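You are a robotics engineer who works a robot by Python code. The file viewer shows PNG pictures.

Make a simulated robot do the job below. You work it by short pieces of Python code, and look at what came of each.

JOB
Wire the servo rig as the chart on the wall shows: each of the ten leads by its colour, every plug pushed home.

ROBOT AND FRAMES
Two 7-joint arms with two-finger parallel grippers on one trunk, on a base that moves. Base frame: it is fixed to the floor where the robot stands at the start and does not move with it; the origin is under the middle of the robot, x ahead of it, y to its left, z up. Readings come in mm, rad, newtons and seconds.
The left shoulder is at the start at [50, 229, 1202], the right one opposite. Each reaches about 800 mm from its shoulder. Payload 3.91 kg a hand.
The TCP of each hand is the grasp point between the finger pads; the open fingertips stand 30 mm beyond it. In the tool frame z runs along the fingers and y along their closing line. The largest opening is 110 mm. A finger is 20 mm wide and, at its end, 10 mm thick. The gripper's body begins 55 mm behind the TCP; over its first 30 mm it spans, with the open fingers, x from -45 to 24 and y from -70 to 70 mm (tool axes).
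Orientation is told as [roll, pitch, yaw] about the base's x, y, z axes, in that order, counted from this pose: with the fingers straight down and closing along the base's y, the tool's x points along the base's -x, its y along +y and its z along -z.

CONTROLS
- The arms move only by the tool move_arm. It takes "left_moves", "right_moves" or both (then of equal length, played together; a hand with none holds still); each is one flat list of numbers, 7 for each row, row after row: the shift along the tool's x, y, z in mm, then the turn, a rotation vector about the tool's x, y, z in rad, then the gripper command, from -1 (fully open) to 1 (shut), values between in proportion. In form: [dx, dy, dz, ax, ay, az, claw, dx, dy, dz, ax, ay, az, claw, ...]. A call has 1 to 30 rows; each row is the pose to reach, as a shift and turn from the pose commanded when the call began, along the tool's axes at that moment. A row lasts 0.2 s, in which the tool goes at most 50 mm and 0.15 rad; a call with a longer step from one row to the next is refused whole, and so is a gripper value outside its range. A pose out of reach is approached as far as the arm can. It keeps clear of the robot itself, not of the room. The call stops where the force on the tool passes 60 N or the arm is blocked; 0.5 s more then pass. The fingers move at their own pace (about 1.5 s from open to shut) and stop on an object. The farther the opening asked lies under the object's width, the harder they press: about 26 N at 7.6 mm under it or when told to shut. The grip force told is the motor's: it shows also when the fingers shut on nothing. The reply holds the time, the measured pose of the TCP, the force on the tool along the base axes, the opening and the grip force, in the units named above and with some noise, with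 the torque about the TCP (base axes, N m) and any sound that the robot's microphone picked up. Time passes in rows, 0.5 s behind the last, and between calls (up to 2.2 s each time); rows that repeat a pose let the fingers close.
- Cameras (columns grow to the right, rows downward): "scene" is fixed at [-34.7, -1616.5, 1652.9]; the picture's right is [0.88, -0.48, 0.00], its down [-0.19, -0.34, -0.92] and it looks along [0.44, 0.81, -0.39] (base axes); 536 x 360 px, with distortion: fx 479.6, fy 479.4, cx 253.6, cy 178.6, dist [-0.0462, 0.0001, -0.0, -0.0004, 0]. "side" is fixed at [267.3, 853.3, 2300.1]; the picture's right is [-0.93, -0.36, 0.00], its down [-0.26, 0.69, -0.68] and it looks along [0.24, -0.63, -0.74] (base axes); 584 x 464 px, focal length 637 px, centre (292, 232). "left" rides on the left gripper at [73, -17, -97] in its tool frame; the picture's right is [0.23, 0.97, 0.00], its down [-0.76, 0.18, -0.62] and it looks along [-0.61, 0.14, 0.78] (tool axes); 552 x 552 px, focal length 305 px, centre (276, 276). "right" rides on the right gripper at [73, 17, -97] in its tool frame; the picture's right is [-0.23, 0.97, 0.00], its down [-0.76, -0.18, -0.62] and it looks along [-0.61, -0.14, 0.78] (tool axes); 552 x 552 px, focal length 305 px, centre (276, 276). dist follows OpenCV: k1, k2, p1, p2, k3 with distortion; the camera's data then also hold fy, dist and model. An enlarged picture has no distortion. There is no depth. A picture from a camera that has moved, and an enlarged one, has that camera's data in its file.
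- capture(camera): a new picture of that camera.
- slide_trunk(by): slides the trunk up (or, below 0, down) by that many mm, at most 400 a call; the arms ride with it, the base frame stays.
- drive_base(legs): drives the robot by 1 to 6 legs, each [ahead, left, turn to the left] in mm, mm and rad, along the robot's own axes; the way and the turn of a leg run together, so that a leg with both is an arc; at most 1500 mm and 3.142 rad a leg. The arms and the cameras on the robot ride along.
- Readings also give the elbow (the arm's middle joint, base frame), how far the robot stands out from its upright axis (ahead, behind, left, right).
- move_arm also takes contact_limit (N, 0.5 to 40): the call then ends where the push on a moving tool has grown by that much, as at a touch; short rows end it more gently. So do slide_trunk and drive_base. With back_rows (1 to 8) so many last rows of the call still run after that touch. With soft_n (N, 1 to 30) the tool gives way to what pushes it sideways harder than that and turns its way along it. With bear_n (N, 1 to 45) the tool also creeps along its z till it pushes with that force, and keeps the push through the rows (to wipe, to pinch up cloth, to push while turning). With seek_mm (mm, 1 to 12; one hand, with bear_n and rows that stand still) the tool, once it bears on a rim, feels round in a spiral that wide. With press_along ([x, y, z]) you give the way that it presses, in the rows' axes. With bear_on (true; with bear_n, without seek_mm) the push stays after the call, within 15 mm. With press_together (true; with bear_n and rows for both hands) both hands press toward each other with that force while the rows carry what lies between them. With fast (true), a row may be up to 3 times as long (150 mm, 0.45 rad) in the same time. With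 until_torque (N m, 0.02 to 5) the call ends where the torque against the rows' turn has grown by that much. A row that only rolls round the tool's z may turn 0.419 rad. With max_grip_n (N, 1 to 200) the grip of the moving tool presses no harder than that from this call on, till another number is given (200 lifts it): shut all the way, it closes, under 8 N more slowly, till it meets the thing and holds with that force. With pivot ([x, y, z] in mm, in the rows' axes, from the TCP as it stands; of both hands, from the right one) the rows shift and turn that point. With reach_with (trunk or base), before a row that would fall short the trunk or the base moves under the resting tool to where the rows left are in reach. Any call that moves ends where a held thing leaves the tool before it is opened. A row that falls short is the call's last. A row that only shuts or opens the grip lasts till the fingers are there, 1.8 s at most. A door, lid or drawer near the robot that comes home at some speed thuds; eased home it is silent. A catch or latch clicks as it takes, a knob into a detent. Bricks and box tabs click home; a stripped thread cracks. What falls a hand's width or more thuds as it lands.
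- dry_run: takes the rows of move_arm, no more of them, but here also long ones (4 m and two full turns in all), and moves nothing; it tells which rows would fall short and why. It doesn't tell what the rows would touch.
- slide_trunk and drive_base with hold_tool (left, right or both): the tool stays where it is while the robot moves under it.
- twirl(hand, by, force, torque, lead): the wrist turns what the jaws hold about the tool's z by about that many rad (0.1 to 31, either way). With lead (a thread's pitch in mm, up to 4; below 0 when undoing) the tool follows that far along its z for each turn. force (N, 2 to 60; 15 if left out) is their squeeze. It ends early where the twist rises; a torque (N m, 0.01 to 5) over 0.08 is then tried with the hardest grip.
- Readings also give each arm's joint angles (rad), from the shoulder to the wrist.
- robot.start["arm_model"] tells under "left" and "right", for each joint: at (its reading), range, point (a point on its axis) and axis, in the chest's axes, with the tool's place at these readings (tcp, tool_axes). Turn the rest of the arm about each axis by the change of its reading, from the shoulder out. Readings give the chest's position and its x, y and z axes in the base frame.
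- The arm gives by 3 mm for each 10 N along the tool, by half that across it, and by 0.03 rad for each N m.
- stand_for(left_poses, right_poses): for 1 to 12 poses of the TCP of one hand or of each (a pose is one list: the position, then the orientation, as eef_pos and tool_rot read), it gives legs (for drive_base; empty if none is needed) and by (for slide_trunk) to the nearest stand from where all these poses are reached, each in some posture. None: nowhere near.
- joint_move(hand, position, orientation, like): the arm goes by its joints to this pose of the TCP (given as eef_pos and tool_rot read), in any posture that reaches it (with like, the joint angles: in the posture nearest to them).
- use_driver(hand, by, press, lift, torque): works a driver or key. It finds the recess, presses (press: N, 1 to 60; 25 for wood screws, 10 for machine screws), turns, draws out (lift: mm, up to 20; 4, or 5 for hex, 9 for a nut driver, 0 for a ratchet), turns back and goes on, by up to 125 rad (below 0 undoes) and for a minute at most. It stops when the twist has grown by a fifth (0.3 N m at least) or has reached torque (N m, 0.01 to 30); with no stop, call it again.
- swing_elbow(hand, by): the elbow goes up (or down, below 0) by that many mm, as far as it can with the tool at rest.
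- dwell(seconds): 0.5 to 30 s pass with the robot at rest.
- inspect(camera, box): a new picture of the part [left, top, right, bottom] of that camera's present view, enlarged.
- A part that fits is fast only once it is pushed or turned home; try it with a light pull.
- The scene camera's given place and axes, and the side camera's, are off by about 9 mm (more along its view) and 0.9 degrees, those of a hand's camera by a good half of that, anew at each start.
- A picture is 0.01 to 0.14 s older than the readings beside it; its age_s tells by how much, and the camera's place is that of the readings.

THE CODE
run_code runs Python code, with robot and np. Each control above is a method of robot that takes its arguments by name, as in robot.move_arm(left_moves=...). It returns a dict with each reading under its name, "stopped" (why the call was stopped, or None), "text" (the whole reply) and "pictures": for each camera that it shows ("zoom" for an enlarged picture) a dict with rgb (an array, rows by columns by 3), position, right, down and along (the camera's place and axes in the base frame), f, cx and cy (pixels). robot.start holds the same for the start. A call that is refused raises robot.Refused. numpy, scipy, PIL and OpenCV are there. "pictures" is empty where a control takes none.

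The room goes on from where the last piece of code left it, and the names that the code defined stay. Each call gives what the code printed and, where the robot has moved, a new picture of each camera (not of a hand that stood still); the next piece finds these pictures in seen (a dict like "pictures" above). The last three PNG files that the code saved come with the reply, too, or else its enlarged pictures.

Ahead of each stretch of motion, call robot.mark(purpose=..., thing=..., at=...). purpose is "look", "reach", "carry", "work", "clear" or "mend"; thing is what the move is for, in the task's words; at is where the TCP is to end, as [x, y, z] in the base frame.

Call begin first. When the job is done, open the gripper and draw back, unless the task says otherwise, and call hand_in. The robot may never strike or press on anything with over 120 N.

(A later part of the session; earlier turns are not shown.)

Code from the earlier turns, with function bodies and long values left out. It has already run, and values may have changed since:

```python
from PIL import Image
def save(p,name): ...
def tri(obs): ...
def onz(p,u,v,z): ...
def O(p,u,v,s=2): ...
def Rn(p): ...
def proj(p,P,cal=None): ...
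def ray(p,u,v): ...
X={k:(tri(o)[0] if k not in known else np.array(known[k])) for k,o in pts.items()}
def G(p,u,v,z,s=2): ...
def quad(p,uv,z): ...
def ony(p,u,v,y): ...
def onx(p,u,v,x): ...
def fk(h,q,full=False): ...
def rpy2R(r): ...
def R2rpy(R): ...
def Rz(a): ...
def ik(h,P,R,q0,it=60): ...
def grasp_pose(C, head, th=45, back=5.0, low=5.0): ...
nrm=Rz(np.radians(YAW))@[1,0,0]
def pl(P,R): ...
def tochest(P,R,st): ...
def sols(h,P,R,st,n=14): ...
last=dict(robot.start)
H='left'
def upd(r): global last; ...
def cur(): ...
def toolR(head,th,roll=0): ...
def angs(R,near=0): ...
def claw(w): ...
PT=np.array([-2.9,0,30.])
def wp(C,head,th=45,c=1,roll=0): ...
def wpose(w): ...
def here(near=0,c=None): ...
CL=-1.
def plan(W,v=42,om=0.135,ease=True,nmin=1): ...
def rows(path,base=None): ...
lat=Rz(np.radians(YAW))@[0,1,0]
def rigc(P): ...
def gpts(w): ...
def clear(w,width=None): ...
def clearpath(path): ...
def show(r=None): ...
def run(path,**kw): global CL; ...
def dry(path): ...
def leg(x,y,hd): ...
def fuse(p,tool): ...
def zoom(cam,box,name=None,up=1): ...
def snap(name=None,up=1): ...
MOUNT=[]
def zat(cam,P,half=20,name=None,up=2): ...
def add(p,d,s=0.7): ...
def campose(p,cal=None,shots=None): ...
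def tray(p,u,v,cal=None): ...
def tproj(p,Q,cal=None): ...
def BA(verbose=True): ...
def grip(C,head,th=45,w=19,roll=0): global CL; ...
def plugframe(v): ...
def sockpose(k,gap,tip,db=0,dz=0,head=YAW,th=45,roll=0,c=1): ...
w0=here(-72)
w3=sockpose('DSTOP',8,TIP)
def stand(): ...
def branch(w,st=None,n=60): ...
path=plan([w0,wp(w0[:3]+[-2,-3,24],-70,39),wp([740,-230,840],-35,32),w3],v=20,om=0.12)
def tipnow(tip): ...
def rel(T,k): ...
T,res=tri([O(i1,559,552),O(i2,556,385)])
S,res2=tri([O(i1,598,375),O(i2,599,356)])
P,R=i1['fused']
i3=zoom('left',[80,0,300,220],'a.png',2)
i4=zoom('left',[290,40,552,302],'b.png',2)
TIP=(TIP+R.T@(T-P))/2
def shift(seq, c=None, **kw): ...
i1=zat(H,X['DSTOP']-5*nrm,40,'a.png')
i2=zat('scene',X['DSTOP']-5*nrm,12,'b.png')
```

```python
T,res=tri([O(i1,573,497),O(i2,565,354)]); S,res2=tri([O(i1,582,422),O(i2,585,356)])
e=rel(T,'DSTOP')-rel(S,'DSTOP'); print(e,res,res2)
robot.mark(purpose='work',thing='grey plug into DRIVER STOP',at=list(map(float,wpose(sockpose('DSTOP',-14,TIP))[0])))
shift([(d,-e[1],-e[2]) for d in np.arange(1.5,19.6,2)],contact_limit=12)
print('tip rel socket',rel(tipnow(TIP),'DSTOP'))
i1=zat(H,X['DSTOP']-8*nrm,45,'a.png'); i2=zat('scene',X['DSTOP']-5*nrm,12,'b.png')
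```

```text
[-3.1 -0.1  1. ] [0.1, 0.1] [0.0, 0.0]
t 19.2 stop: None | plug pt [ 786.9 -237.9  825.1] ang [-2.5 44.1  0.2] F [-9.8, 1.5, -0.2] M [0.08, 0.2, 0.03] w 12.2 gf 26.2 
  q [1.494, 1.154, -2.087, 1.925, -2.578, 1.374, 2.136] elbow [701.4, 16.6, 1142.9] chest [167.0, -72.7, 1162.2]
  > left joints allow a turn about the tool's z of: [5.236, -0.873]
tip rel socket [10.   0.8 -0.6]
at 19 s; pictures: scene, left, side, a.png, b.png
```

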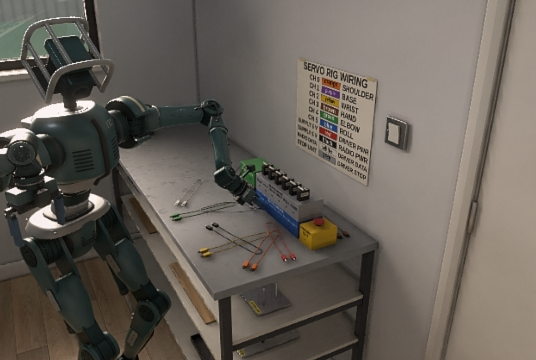

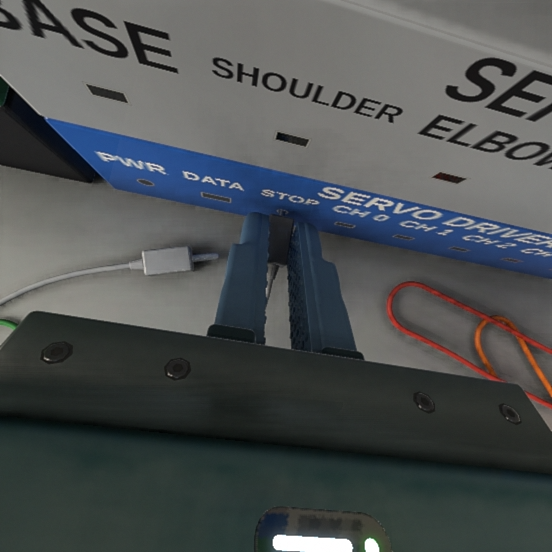

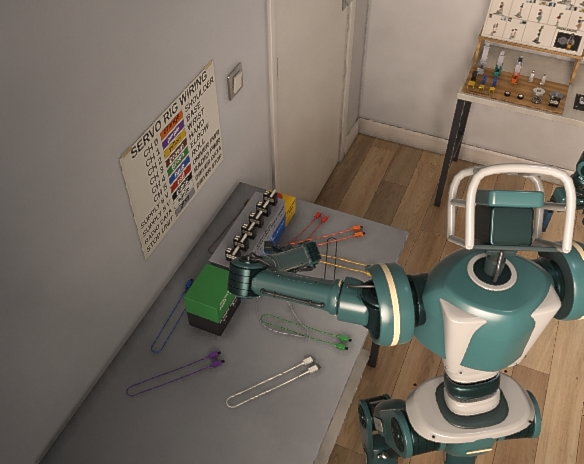

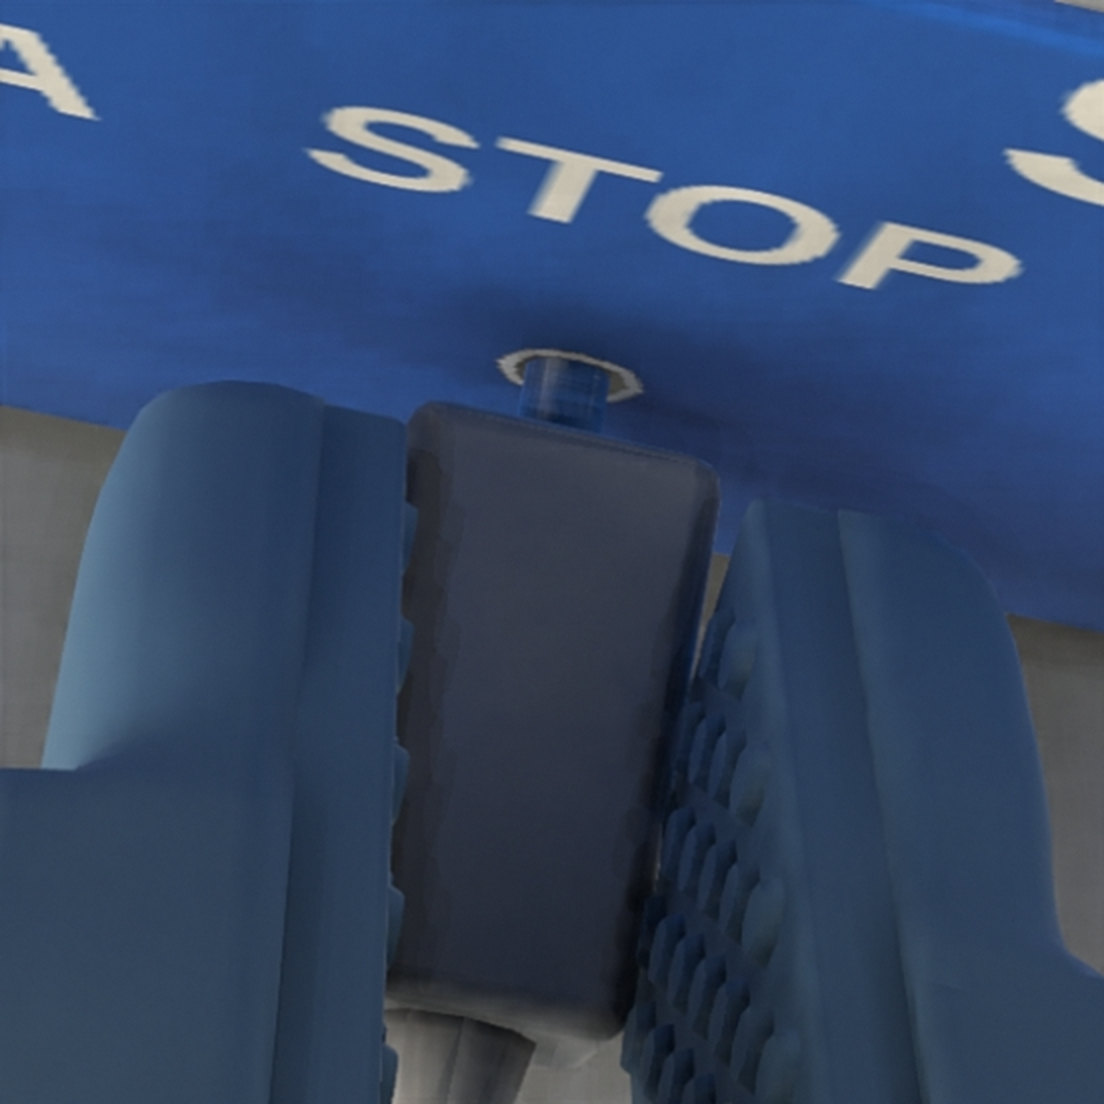

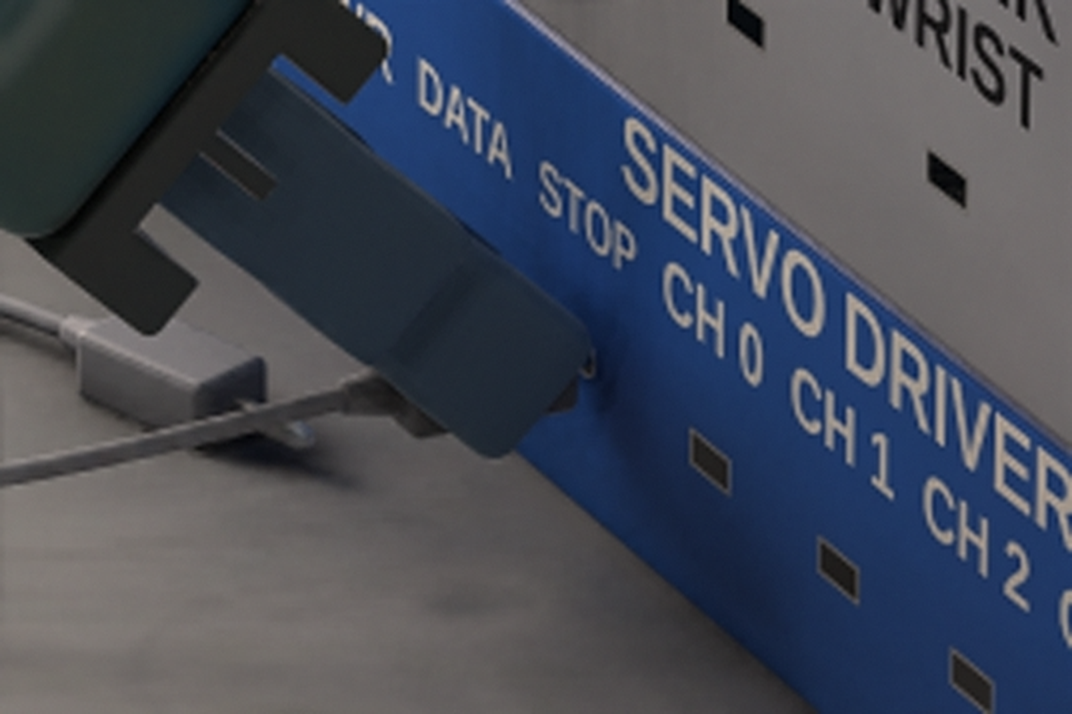

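```python
shift([(d,0,0) for d in np.arange(1.5,9.1,1.5)],contact_limit=12)
print('tip rel socket',rel(tipnow(TIP),'DSTOP'))
i1=zat(H,X['DSTOP']-8*nrm,45,'a.png'); i2=zat('scene',X['DSTOP']-5*nrm,12,'b.png')
```

```text
t 21.1 stop: stopped in row 6 (left hand): the force on the tool changed by as much as was asked; the commanded pose now lies on the row's line, as far along as the tool got | plug pt [ 791.4 -239.1  824.6] ang [-2.6 44.   0.4] F [-4.5, 0.4, 0.1] M [0.0, 0.04, 0.0] w 12.2 gf 25.6 
  q [1.489, 1.154, -2.079, 1.915, -2.578, 1.37, 2.124] elbow [702.7, 17.3, 1139.0] chest [168.3, -72.5, 1161.6]
  > left joints allow a turn about the tool's z of: [5.236, -0.873]
  > heard: snap
  > stopped in row 6 (left hand): the force on the tool changed by as much as was asked; the commanded pose now lies on the row's line, as far along as the tool got
tip rel socket [14.8 -0.5 -1. ]
at 21 s; pictures: scene, left, side, a.png, b.png
```

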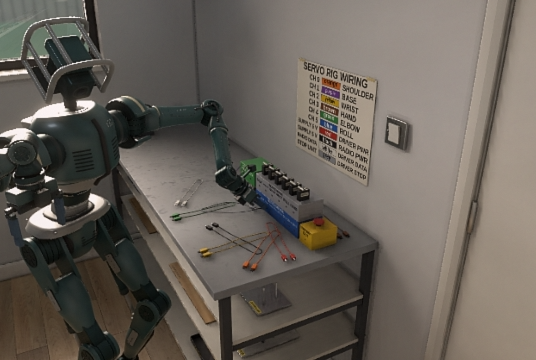

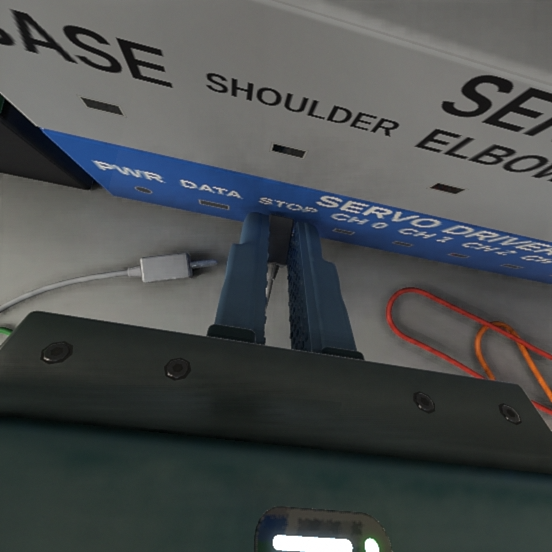

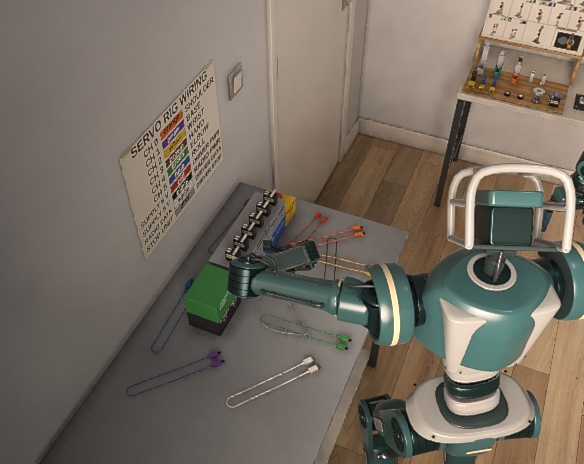

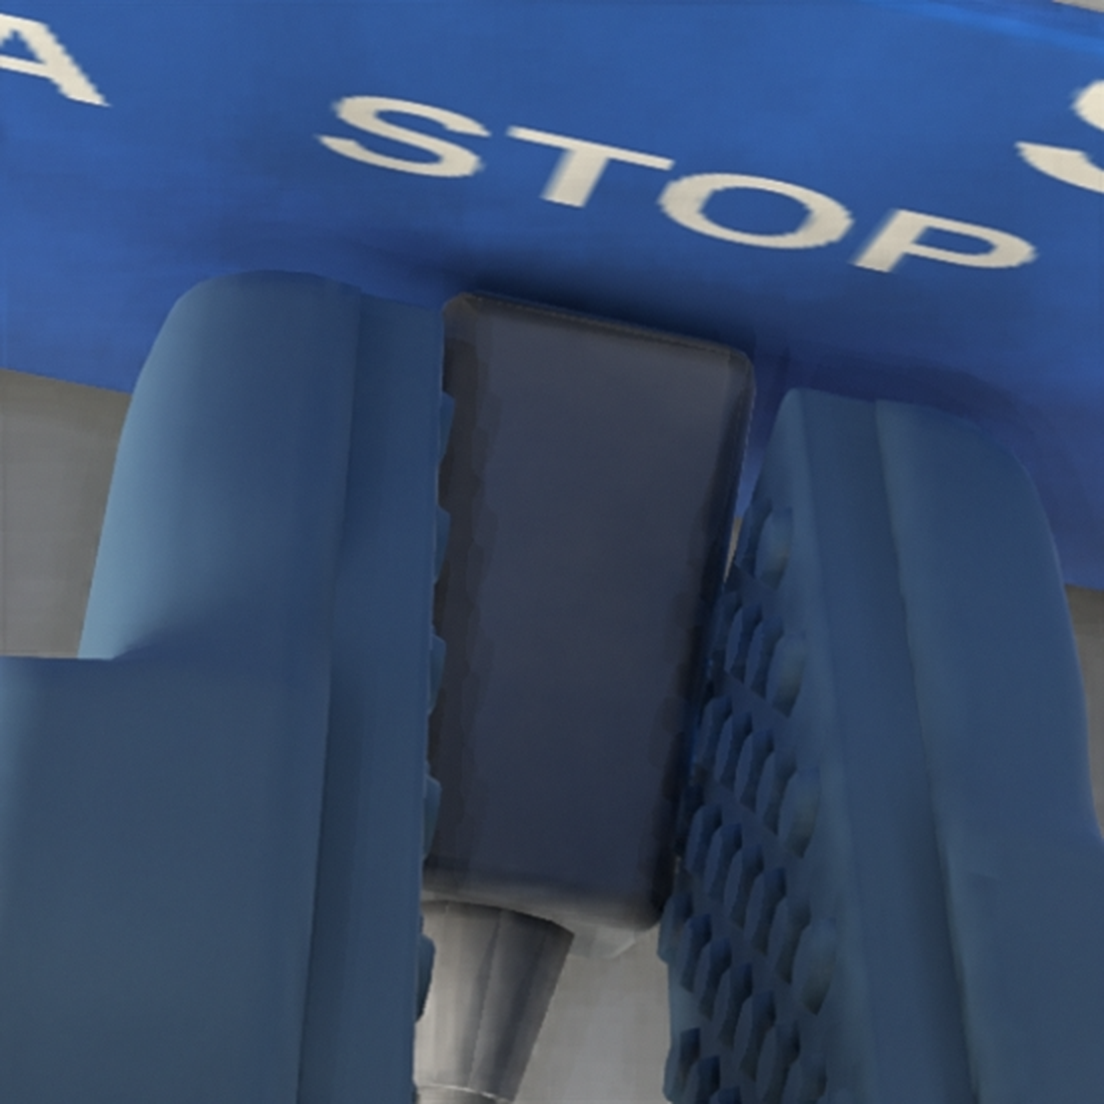

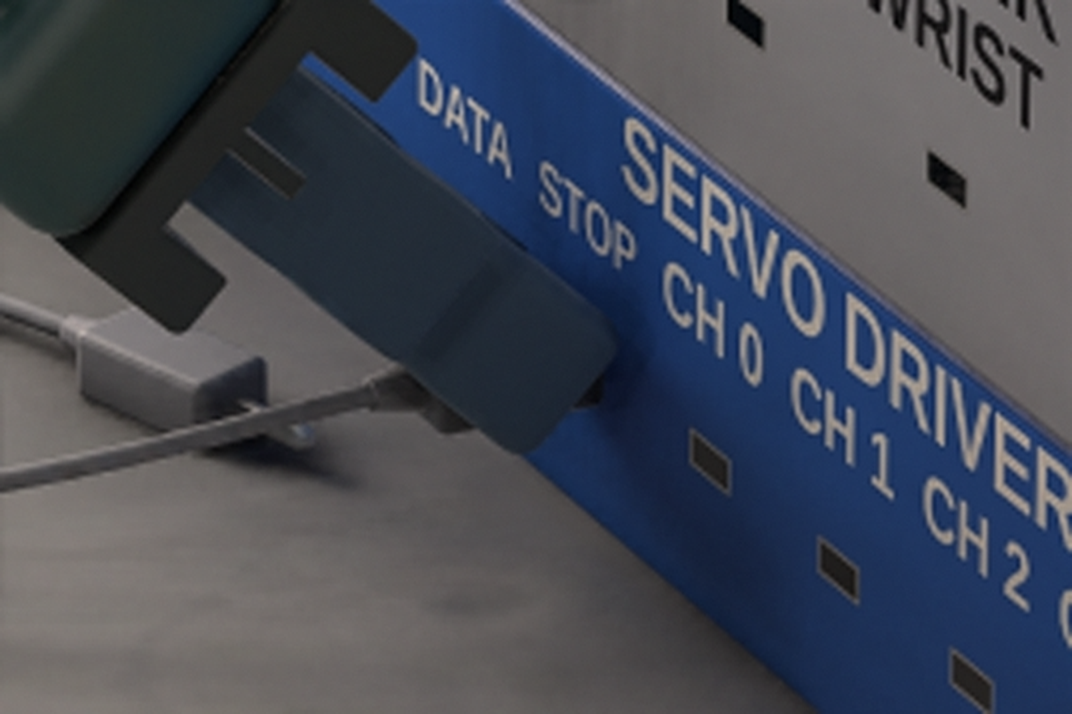

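```python
shift([(-2.5,0,0),(-5,0,0)])
print('tip rel socket',rel(tipnow(TIP),'DSTOP'))
i1=zat(H,X['DSTOP']-8*nrm,45,'a.png'); i3=zoom('left',[100,210,240,350],'b.png',2)
```

```text
t 21.6 stop: None | plug pt [ 790.4 -239.3  824.3] ang [-2.1 45.1 -0. ] F [5.3, -0.5, -0.8] M [-0.02, -0.12, -0.05] w 12.2 gf 25.8 
  q [1.48, 1.15, -2.079, 1.92, -2.599, 1.384, 2.15] elbow [702.4, 13.5, 1137.4] chest [167.8, -72.2, 1162.0]
  > left joints allow a turn about the tool's z of: [5.236, -0.873]
tip rel socket [14.4 -0.4 -0.6]
at 22 s; pictures: scene, side, a.png, b.png
```

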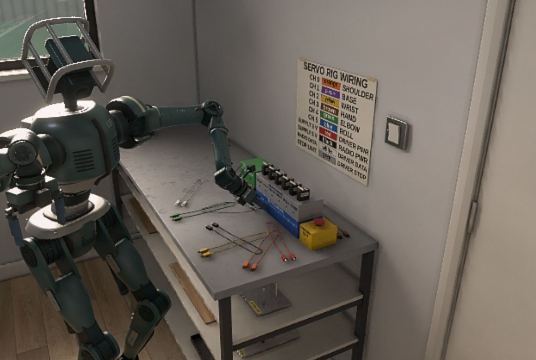

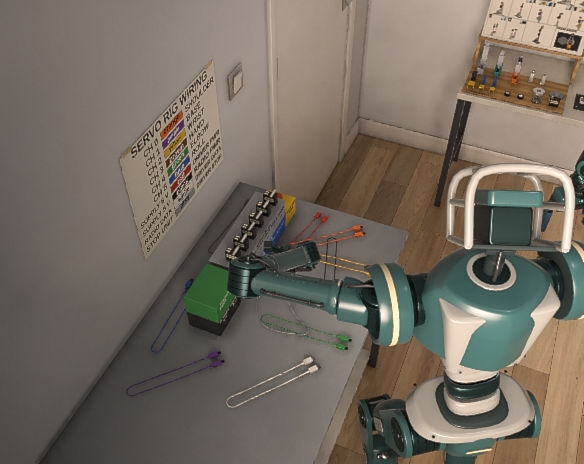

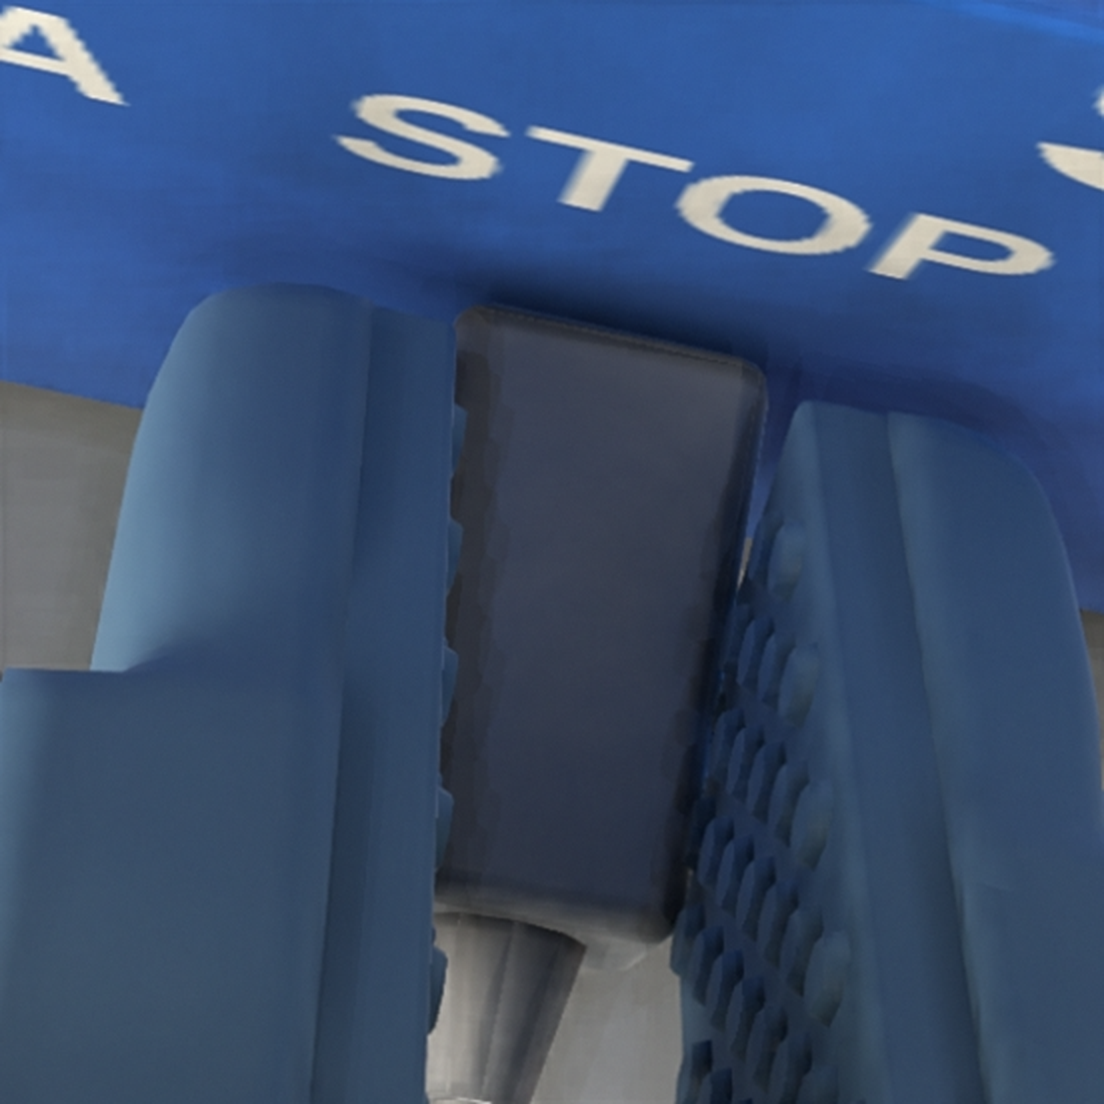

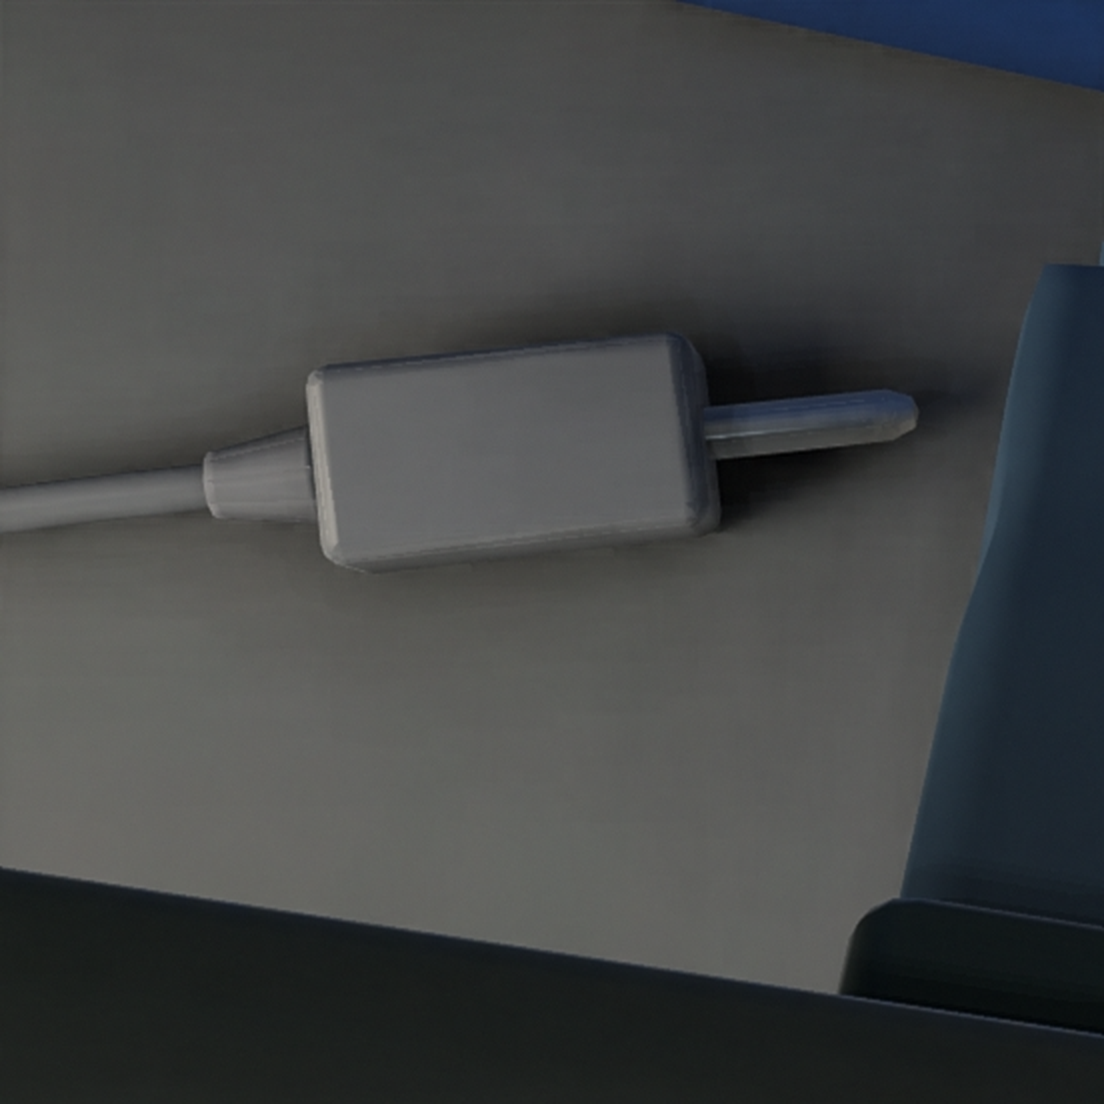

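```python
from PIL import ImageDraw
ZC=804.6; ZG=806.6
LEN=dict(gry=26.0,red=21.5,blk=21.5,wht=21.0); TW=dict(gry=(3.5,3.5),red=(5.5,5.5),blk=(5.5,5.5),wht=(12,4.5))
def plen(c): return LEN.get(c,21.0)
def fromtop(p,uv,s=2):
    # corners of the top face: rear left, front left, front right, rear right
    A=np.array([G(p,u,v,ZC+5.6,s) for u,v in uv]); C=A.mean(0); d=(A[1]+A[2]-A[0]-A[3]); C[2]=ZC
    print('centre',C,'heading %.1f'%np.degrees(np.arctan2(d[1],d[0])),'sides',[round(float(np.linalg.norm(A[i]-A[(i+1)%4])),1) for i in range(4)])
    return C,np.degrees(np.arctan2(d[1],d[0]))
def drawplug(im,p,C,Rp,col,s=1,fill=(0,255,255)):
    D=ImageDraw.Draw(im); L=plen(col); a,b=TW.get(col,(7.6,2.6))
    def poly(Q):
        uv=(proj(p,C+np.array(Q)@Rp.T)+0.5)*s-0.5
        D.line([tuple(x) for x in uv]+[tuple(uv[0])],fill=fill,width=1)
    poly([(-11.6,-6.2,5.6),(11.6,-6.2,5.6),(11.6,6.2,5.6),(-11.6,6.2,5.6)]); poly([(12,-a/2,0),(L,-a/2,0),(L,a/2,0),(12,a/2,0)])
def cross(im,uv,fill,r=7):
    D=ImageDraw.Draw(im); u,v=uv
    for du,dv in((1,0),(-1,0),(0,1),(0,-1)): D.line([(u+du*3,v+dv*3),(u+du*r,v+dv*r)],fill=fill)
def lookplug(C,head,col,half=45,name='a.png'):
    z=zat(H,C+5*(Rz(np.radians(head))@[1,0,0]),half); im=Image.fromarray(z['rgb']); drawplug(im,z,C,Rz(np.radians(head)),col); im.save(name); return z
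def cmdhere(near=0):
    w=here(near); Fn=(np.array(last[H+'_ft_force'])-[0.6,0,0])@nrm
    w[:3]-=0.5*Fn*nrm; w[4]-=0.11*Fn; return w,Fn
def leave(W,wopen=20,**kw):
    # from a seated plug: ease the pull, open, rise, and go on through W
    wc,Fn=cmdhere(0); w0=here(0); w0[4]=wc[4]; o=claw(wopen)
    a=w0.copy(); b=w0.copy(); b[6]=o; c=b.copy(); c[:3]+=-9*nrm+[0,0,20]
    path=np.vstack([[a,b],plan([b,c]+W,**kw)])
    return path,wpose(wc)
def run(path,base=None,**kw):
    global CL
    for i in range(0,len(path),30):
        r=upd(robot.move_arm(**{H+'_moves':rows(path[i:i+30],base if i==0 else None)},**kw)); CL=float(path[i:i+30][-1][6])
        if r['stopped']: break
    show(); return r
def dry(path,base=None):
    p=path if len(path)<=30 else path[np.round(np.linspace(0,len(path)-1,30)).astype(int)]
    t=robot.dry_run(**{H+'_moves':rows(p,base)})['text']; print(len(path),'rows',clearpath(path),'\n',t); return t.startswith('every row')
def show(r=None):
    w=here()
    print('t',last['time_s'],'| pt',w[:3],'ang',w[3:6],'F',last[H+'_ft_force'],'w',last[H+'_gripper_width'],'q',np.round(last[H+'_joint angles'],2).tolist(),'elb',np.round(last[H+'_elbow']).tolist())
    for l in last['text'].split('\n'):
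        if not l.startswith(('time_s','left_','right_','trunk travel','robot x','stands out','chest','left joints allow')): print('  >',l[:110])
C,hd=fromtop(i3,[(305,367),(686,332),(703,526),(326,566)])
hh=-60
path,base=leave([wp([765,-212,858],-28,33,claw(24)),wp([C[0],C[1],ZG+24],hh,45,claw(24))],v=22,om=0.12); dry(path,base)
print(clear(wp([C[0],C[1],ZG],hh,45,claw(24))))
```

```text
centre [ 771.7 -186.3  804.6] heading -75.4 sides [23.3, 12.6, 22.9, 12.6]
14 rows {'rig': (2.9, 1), 'servos': (19.9, 1), 'stop': (185.4, 0), 'button': (211.7, 0), 'table': (20.8, 1), 'wall': (235.9, 1)} 
 every row is in reach
{'rig': np.float64(8.70968766959654), 'servos': np.float64(26.682033656879305), 'stop': np.float64(265.77279052284416), 'button': np.float64(293.06711841196034), 'table': np.float64(3.079541853575506), 'wall': np.float64(241.70968766959655)}
at 22 s; pictures: scene, side
```

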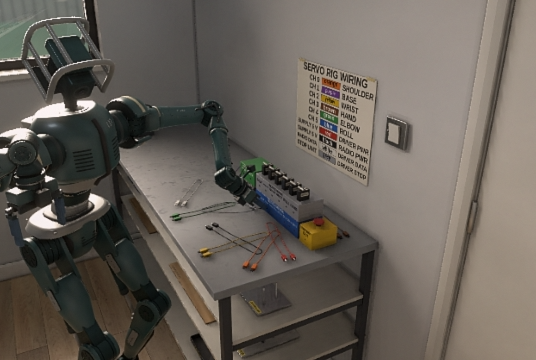

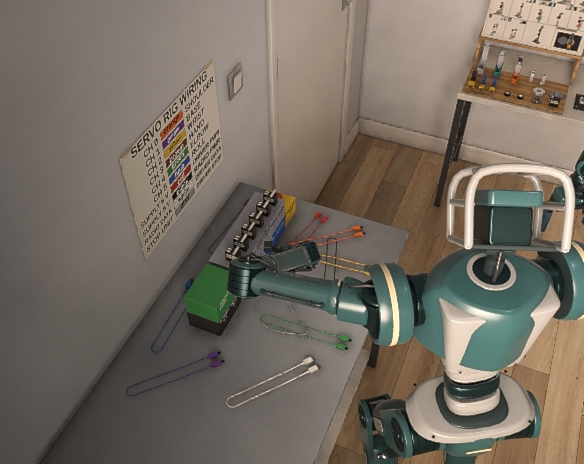

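```python
def mark(p,thing,w): robot.mark(purpose=p,thing=thing,at=[float(x) for x in wpose(w)[0]])
mark('reach','grey lead, second plug',wp([C[0],C[1],ZG],hh))
run(path,base)
z=lookplug(C,hd,'gry')
```

```text
t 25.0 | pt [ 770.2 -182.8  831.8] ang [-60.2  44.9   0.4] F [0.4, -0.1, 0.2] w 23.7 q [1.51, 1.78, -2.14, 2.05, -2.66, 0.36, 0.99] elb [633.0, 195.0, 1154.0]
at 25 s; pictures: scene, left, side, a.png
```

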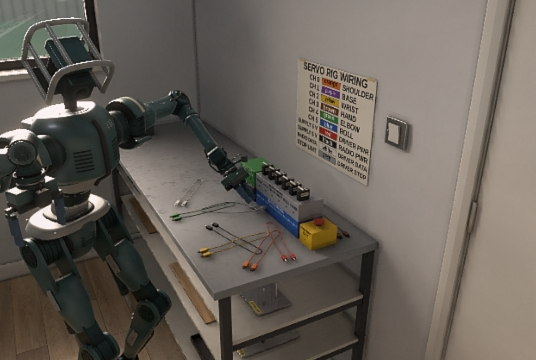

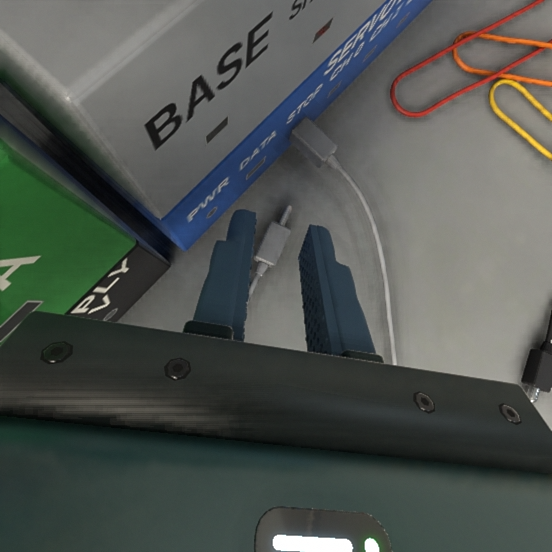

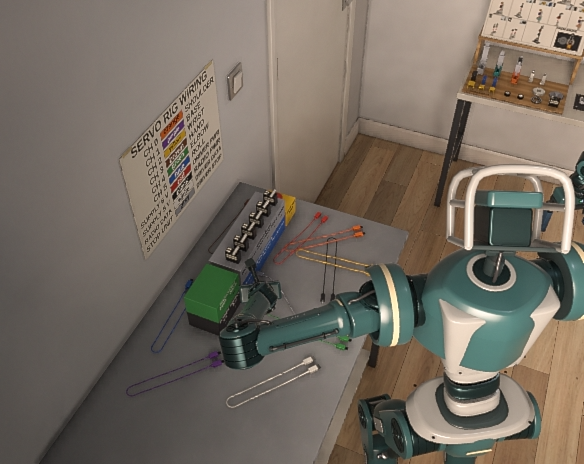

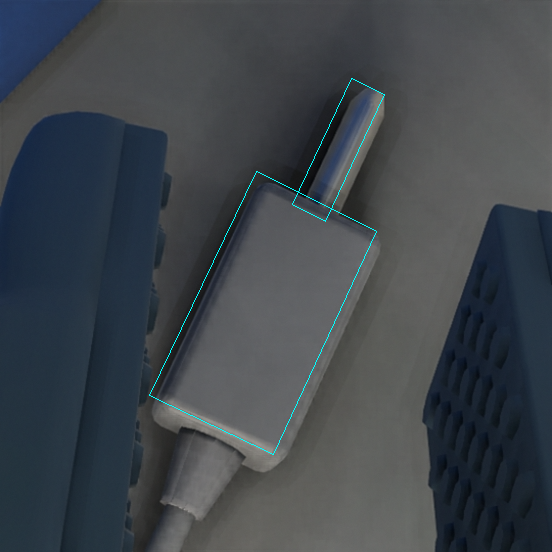

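```python
def nudge(C,z,d):  # move C by a pixel offset seen in z
    uv=proj(z,C+[0,0,5.6]); Q=onz(z,*(uv+d),C[2]+5.6); Q[2]=C[2]; return Q
def grip(C,head,col,th=45,w=19,roll=0,zg=None,fw=0):
    global CL,TIP
    f=Rz(np.radians(head))@[1,0,0]; w0=here(head); w1=wp([*(C+fw*f)[:2],zg or ZG],head,th,claw(w),roll); wm=w1.copy(); wm[2]=max(w1[2]+12,w0[2]-9)
    r=run(plan([w0,wm,w1],v=7,ease=False),contact_limit=4)
    if r['stopped']: return False
    r=upd(robot.move_arm(**{H+'_moves':[0,0,0,0,0,0,1]})); CL=1.; show()
    P,R=snap()['fused']; TIP=R.T@(C+plen(col)*f+[0,0,-0.9]-P); TIP[1]=0.4
    print('tip from PT',plugframe(TIP-PT)); return 10.5<last[H+'_gripper_width']<14
def lookin(k,name='a.png'):
    global i1,i2
    T=tipnow(TIP); print('tip rel socket',rel(T,k))
    i1=zat(H,X[k]-6*nrm,38); i2=zat('scene',X[k]-5*nrm,9)
    a=Image.fromarray(i1['rgb']); b=Image.fromarray(i2['rgb'])
    for im,p in((a,i1),(b,i2)): cross(im,proj(p,T),(255,255,0)); cross(im,proj(p,X[k]),(255,0,255))
    im=Image.new('RGB',(552+536,552)); im.paste(a,(0,0)); im.paste(b,(552,0)); im.save(name)
    print('tip px',proj(i1,T),proj(i2,T)+[552,0],'socket px',proj(i1,X[k]),proj(i2,X[k])+[552,0])
C=nudge(C,z,[7,4])
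if grip(C,hh,'gry',w=24):
    w0=here(hh); w3=sockpose('OUT',5,TIP)
    path=plan([w0,wp(w0[:3]+[-8,2,28],hh+3,40),wp([735,-300,868],-35,32),wp([745,-480,838],-5,43),w3],v=30,om=0.12)
    if dry(path):
        mark('carry','grey lead to STOP UNIT OUT',sockpose('OUT',-14,TIP)); run(path); lookin('OUT')
```

```text
t 26.5 | pt [ 772.  -188.5  806.9] ang [-59.7  45.3  -0. ] F [-0.3, -0.9, 0.5] w 23.7 q [1.65, 1.72, -2.35, 2.0, -2.88, 0.34, 1.23] elb [645.0, 181.0, 1142.0]
t 27.1 | pt [ 772.1 -188.5  806.9] ang [-59.8  45.3  -0.1] F [0.6, 0.4, 0.3] w 11.7 q [1.65, 1.72, -2.35, 2.0, -2.88, 0.34, 1.22] elb [645.0, 181.0, 1142.0]
tip from PT [24.  -0.4 -3. ]
15 rows {'rig': (10.8, 0), 'servos': (33.4, 0), 'stop': (19.6, 14), 'button': (46.6, 14), 'table': (14.3, 0), 'wall': (243.8, 0)} 
 every row is in reach
t 30.5 | pt [ 763.  -506.8  824.4] ang [-2.3 44.8  0. ] F [0.0, 0.6, 0.1] w 11.6 q [1.37, 0.29, -1.89, 0.84, -2.29, 1.29, 1.86] elb [600.0, -222.0, 1097.0]
tip rel socket [-5.5  0.5 -2.1]
tip px [267.5 278.3] [816.1 197.5] socket px [293.4 194.6] [838.3 184.7]
at 30 s; pictures: scene, left, side, a.png
```

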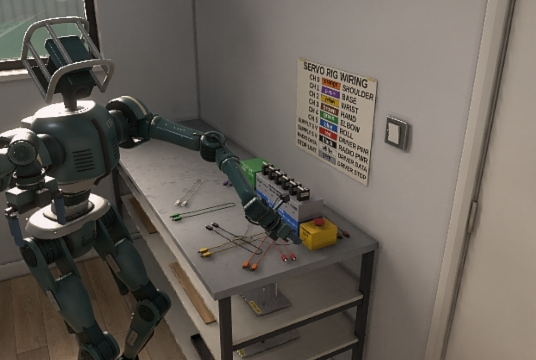

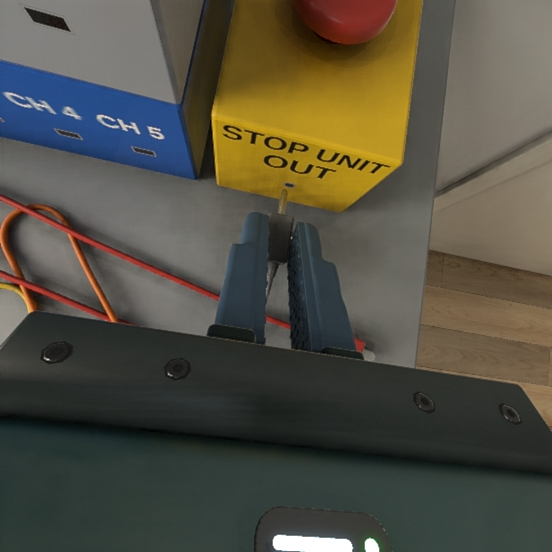

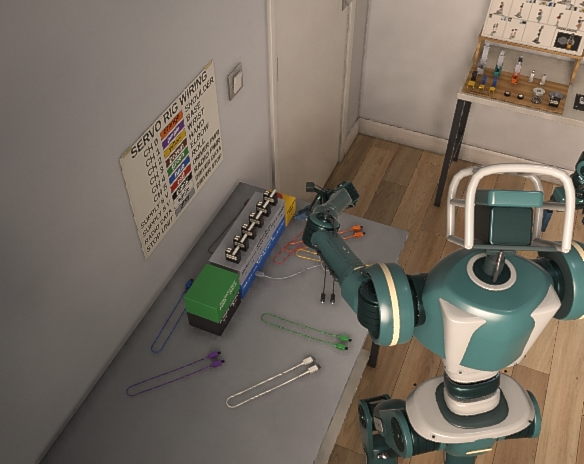

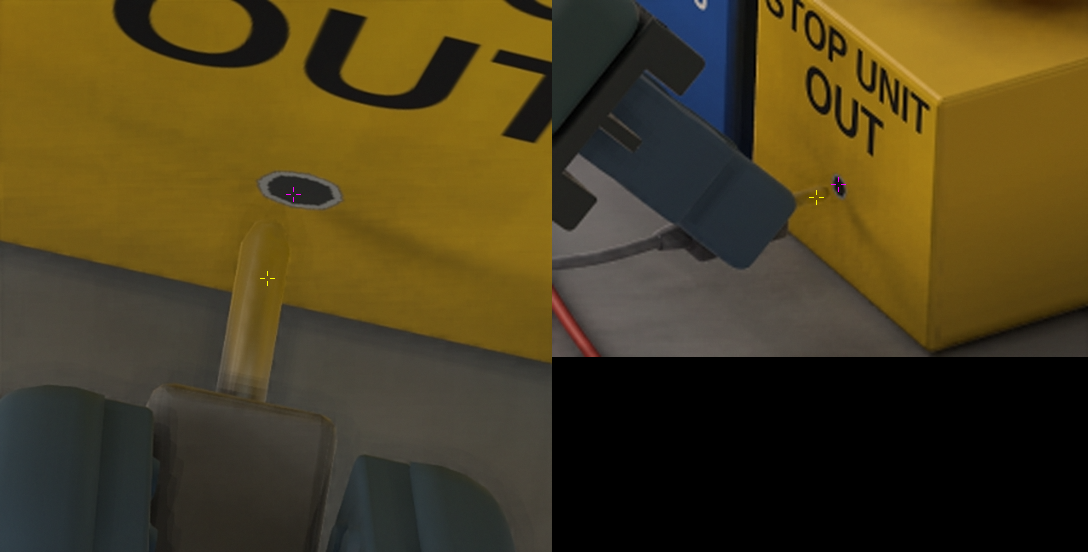

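```python
def big(k,half=4,name='b.png',off=4):
    global i2
    i2=zat('scene',X[k]-off*nrm,half); a=i2['rgb'].astype(float); lo,hi=np.percentile(a,[0.5,99.8]); a=np.clip((a-lo)/(hi-lo),0,1)**0.7*255
    im=Image.fromarray(a.astype(np.uint8)); im.save(name); print('f',i2['f'],proj(i2,X[k]))
big('OUT')
```

```text
f 7075.8 [286.3 184.7]
at 30 s; pictures: b.png
```

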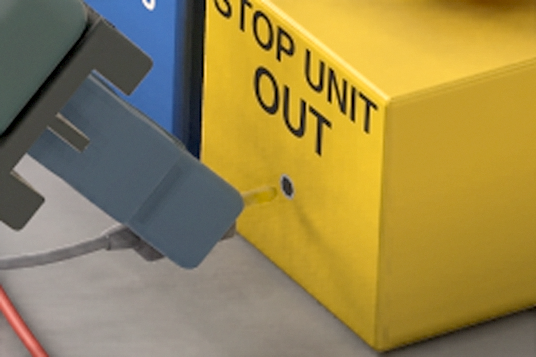

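```python
def crop(p,uv,half,k):
    u0=int(round(uv[0]))-half; v0=int(round(uv[1]))-half
    a=np.array(Image.fromarray(p['rgb']).crop((u0,v0,u0+2*half,v0+2*half)).resize((2*half*k,2*half*k),Image.BICUBIC)).astype(float)
    lo,hi=np.percentile(a,[0.5,99.8]); a=(np.clip((a-lo)/(hi-lo),0,1)**0.8*255).astype(np.uint8)
    q=dict(p); q.update(rgb=a,f=p['f']*k,cx=(p['cx']-u0+0.5)*k-0.5,cy=(p['cy']-v0+0.5)*k-0.5); return q
def lookin(k,name='a.png',cam2='scene'):
    global i1,i2
    T=tipnow(TIP); print('tip rel socket',rel(T,k))
    i1=zat(H,X[k]-7*nrm,38); z=zat(cam2,X[k]-5*nrm,9); i2=crop(z,proj(z,X[k]-8*nrm),69,4)
    a=Image.fromarray(i1['rgb']); b=Image.fromarray(i2['rgb'])
    for im,p in((a,i1),(b,i2)): cross(im,proj(p,T),(255,255,0)); cross(im,proj(p,X[k]),(255,0,255))
    im=Image.new('RGB',(1104,552)); im.paste(a,(0,0)); im.paste(b,(552,0)); im.save(name)
    print('tip px',proj(i1,T),proj(i2,T)+[552,0],'socket px',proj(i1,X[k]),proj(i2,X[k])+[552,0])
def meas(k,t1,t2,s1=None,s2=None):
    global TIP
    s1=proj(i1,X[k]) if s1 is None else s1; s2=proj(i2,X[k])+[552,0] if s2 is None else s2
    T,r1=tri([(i1,*t1),(i2,t2[0]-552,t2[1])]); S,r2=tri([(i1,*s1),(i2,s2[0]-552,s2[1])])
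    e=rel(T,k)-rel(S,k); P,R=i1['fused']; t=R.T@(X[k]+e[0]*nrm+e[1]*lat+[0,0,e[2]]-P)
    print('offset',e,r1,r2,'socket dev',rel(S,k),'tip from PT',plugframe(t-PT),'was',plugframe(TIP-PT)); TIP=t; return e
lookin('OUT')
```

```text
tip rel socket [-5.5  0.5 -2.1]
tip px [267.5 271. ] [862.  295.6] socket px [293.4 187.3] [950.8 244.3]
at 30 s; pictures: a.png
```

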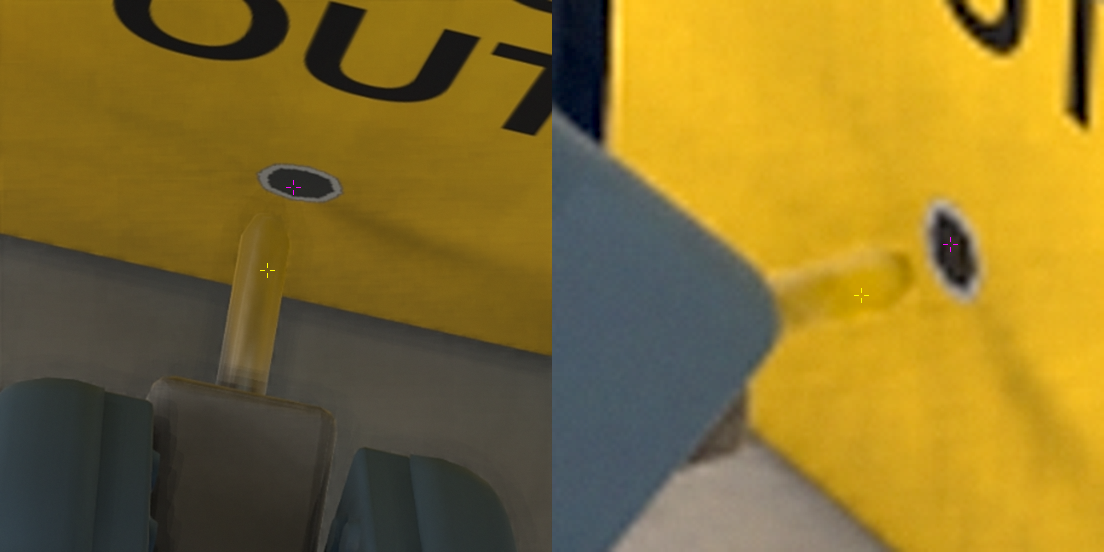

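```python
def heard(): return [l for l in last['text'].split('\n') if l.startswith('heard')]
def depth(k): return rel(tipnow(TIP),k)
def insert(k,col,e,thing,lim=22):
    L=plen(col)-12; g=-e[0]
    mark('work',thing,sockpose(k,-L,TIP))
    d0=max(0,min(g-1.5,3)); seq=[(d0*0.6,-e[1],-e[2])]+[(d,-e[1],-e[2]) for d in np.arange(d0+1,g+L+4,2)]
    shift(seq,contact_limit=8); snapd=bool(heard()); d=depth(k); print('depth',d)
    if d[0]<2.5: print('NOT IN'); return False
    return home(k,col,lim,snapd)
def home(k,col,lim=22,snapd=False):
    L=plen(col)-12; d=depth(k); Fn=-(np.array(last[H+'_ft_force'])-[0.6,0,0])@nrm
    shift([(x,0,0) for x in np.arange(2,max(L-d[0],0)+0.6*(lim-Fn)+4,2)],contact_limit=float(max(lim-Fn,6))); snapd|=bool(heard()); d1=depth(k); print('depth',d1,'snap',snapd)
    if not snapd: return False
    Fn=-(np.array(last[H+'_ft_force'])-[0.6,0,0])@nrm; b=0.5*(Fn+4)
    shift([(-b/2,0,0),(-b,0,0)]); d2=depth(k); Fp=(np.array(last[H+'_ft_force'])-[0.6,0,0])@nrm; print('pull %.1f N'%Fp,d2)
    return Fp>2 and d1[0]-d2[0]<1.8
e=meas('OUT',(268,214),(908,270),(300,183),(953,250))
ok=insert('OUT','gry',e,'grey plug into STOP UNIT OUT'); print(ok)
z=zat(H,X['OUT']-10*nrm,45,'a.png'); zs=zoom('scene',[190,195,310,275],'b.png',2)
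```

```text
offset [-1.9  1.6 -1.7] [0.2, 0.2] [0.3, 0.3] socket dev [ 0.2 -0.3 -0.1] tip from PT [27.5  0.7 -2.5] was [24.  -0.4 -3. ]
t 33.3 | pt [ 774.2 -508.4  824.4] ang [-2.2 44.8  0.4] F [-0.4, 2.6, 2.5] w 11.6 q [1.37, 0.27, -1.88, 0.76, -2.28, 1.26, 1.81] elb [592.0, -222.0, 1097.0]
  > stopped in row 11 (left hand): the force on the tool changed by as much as was asked; the commanded pose now l
depth [10.1  0.7 -0.3]
t 35.6 | pt [ 779.1 -508.3  825. ] ang [-2.  44.4  0.8] F [-4.6, 3.6, 1.7] w 11.6 q [1.36, 0.26, -1.87, 0.73, -2.26, 1.25, 1.78] elb [592.0, -228.0, 1094.0]
  > heard: snap
  > stopped in row 9 (left hand): the force on the tool changed by as much as was asked; the commanded pose now li
depth [14.2  0.3 -0.2] snap True
t 36.4 | pt [ 778.8 -508.3  825.5] ang [-2.3 45.   0.2] F [4.0, 2.7, -1.4] w 11.6 q [1.37, 0.27, -1.88, 0.76, -2.28, 1.25, 1.8] elb [596.0, -222.0, 1097.0]
pull 3.3 N [14.3  0.2 -0.5]
True
at 36 s; pictures: scene, left, side, a.png, b.png
```

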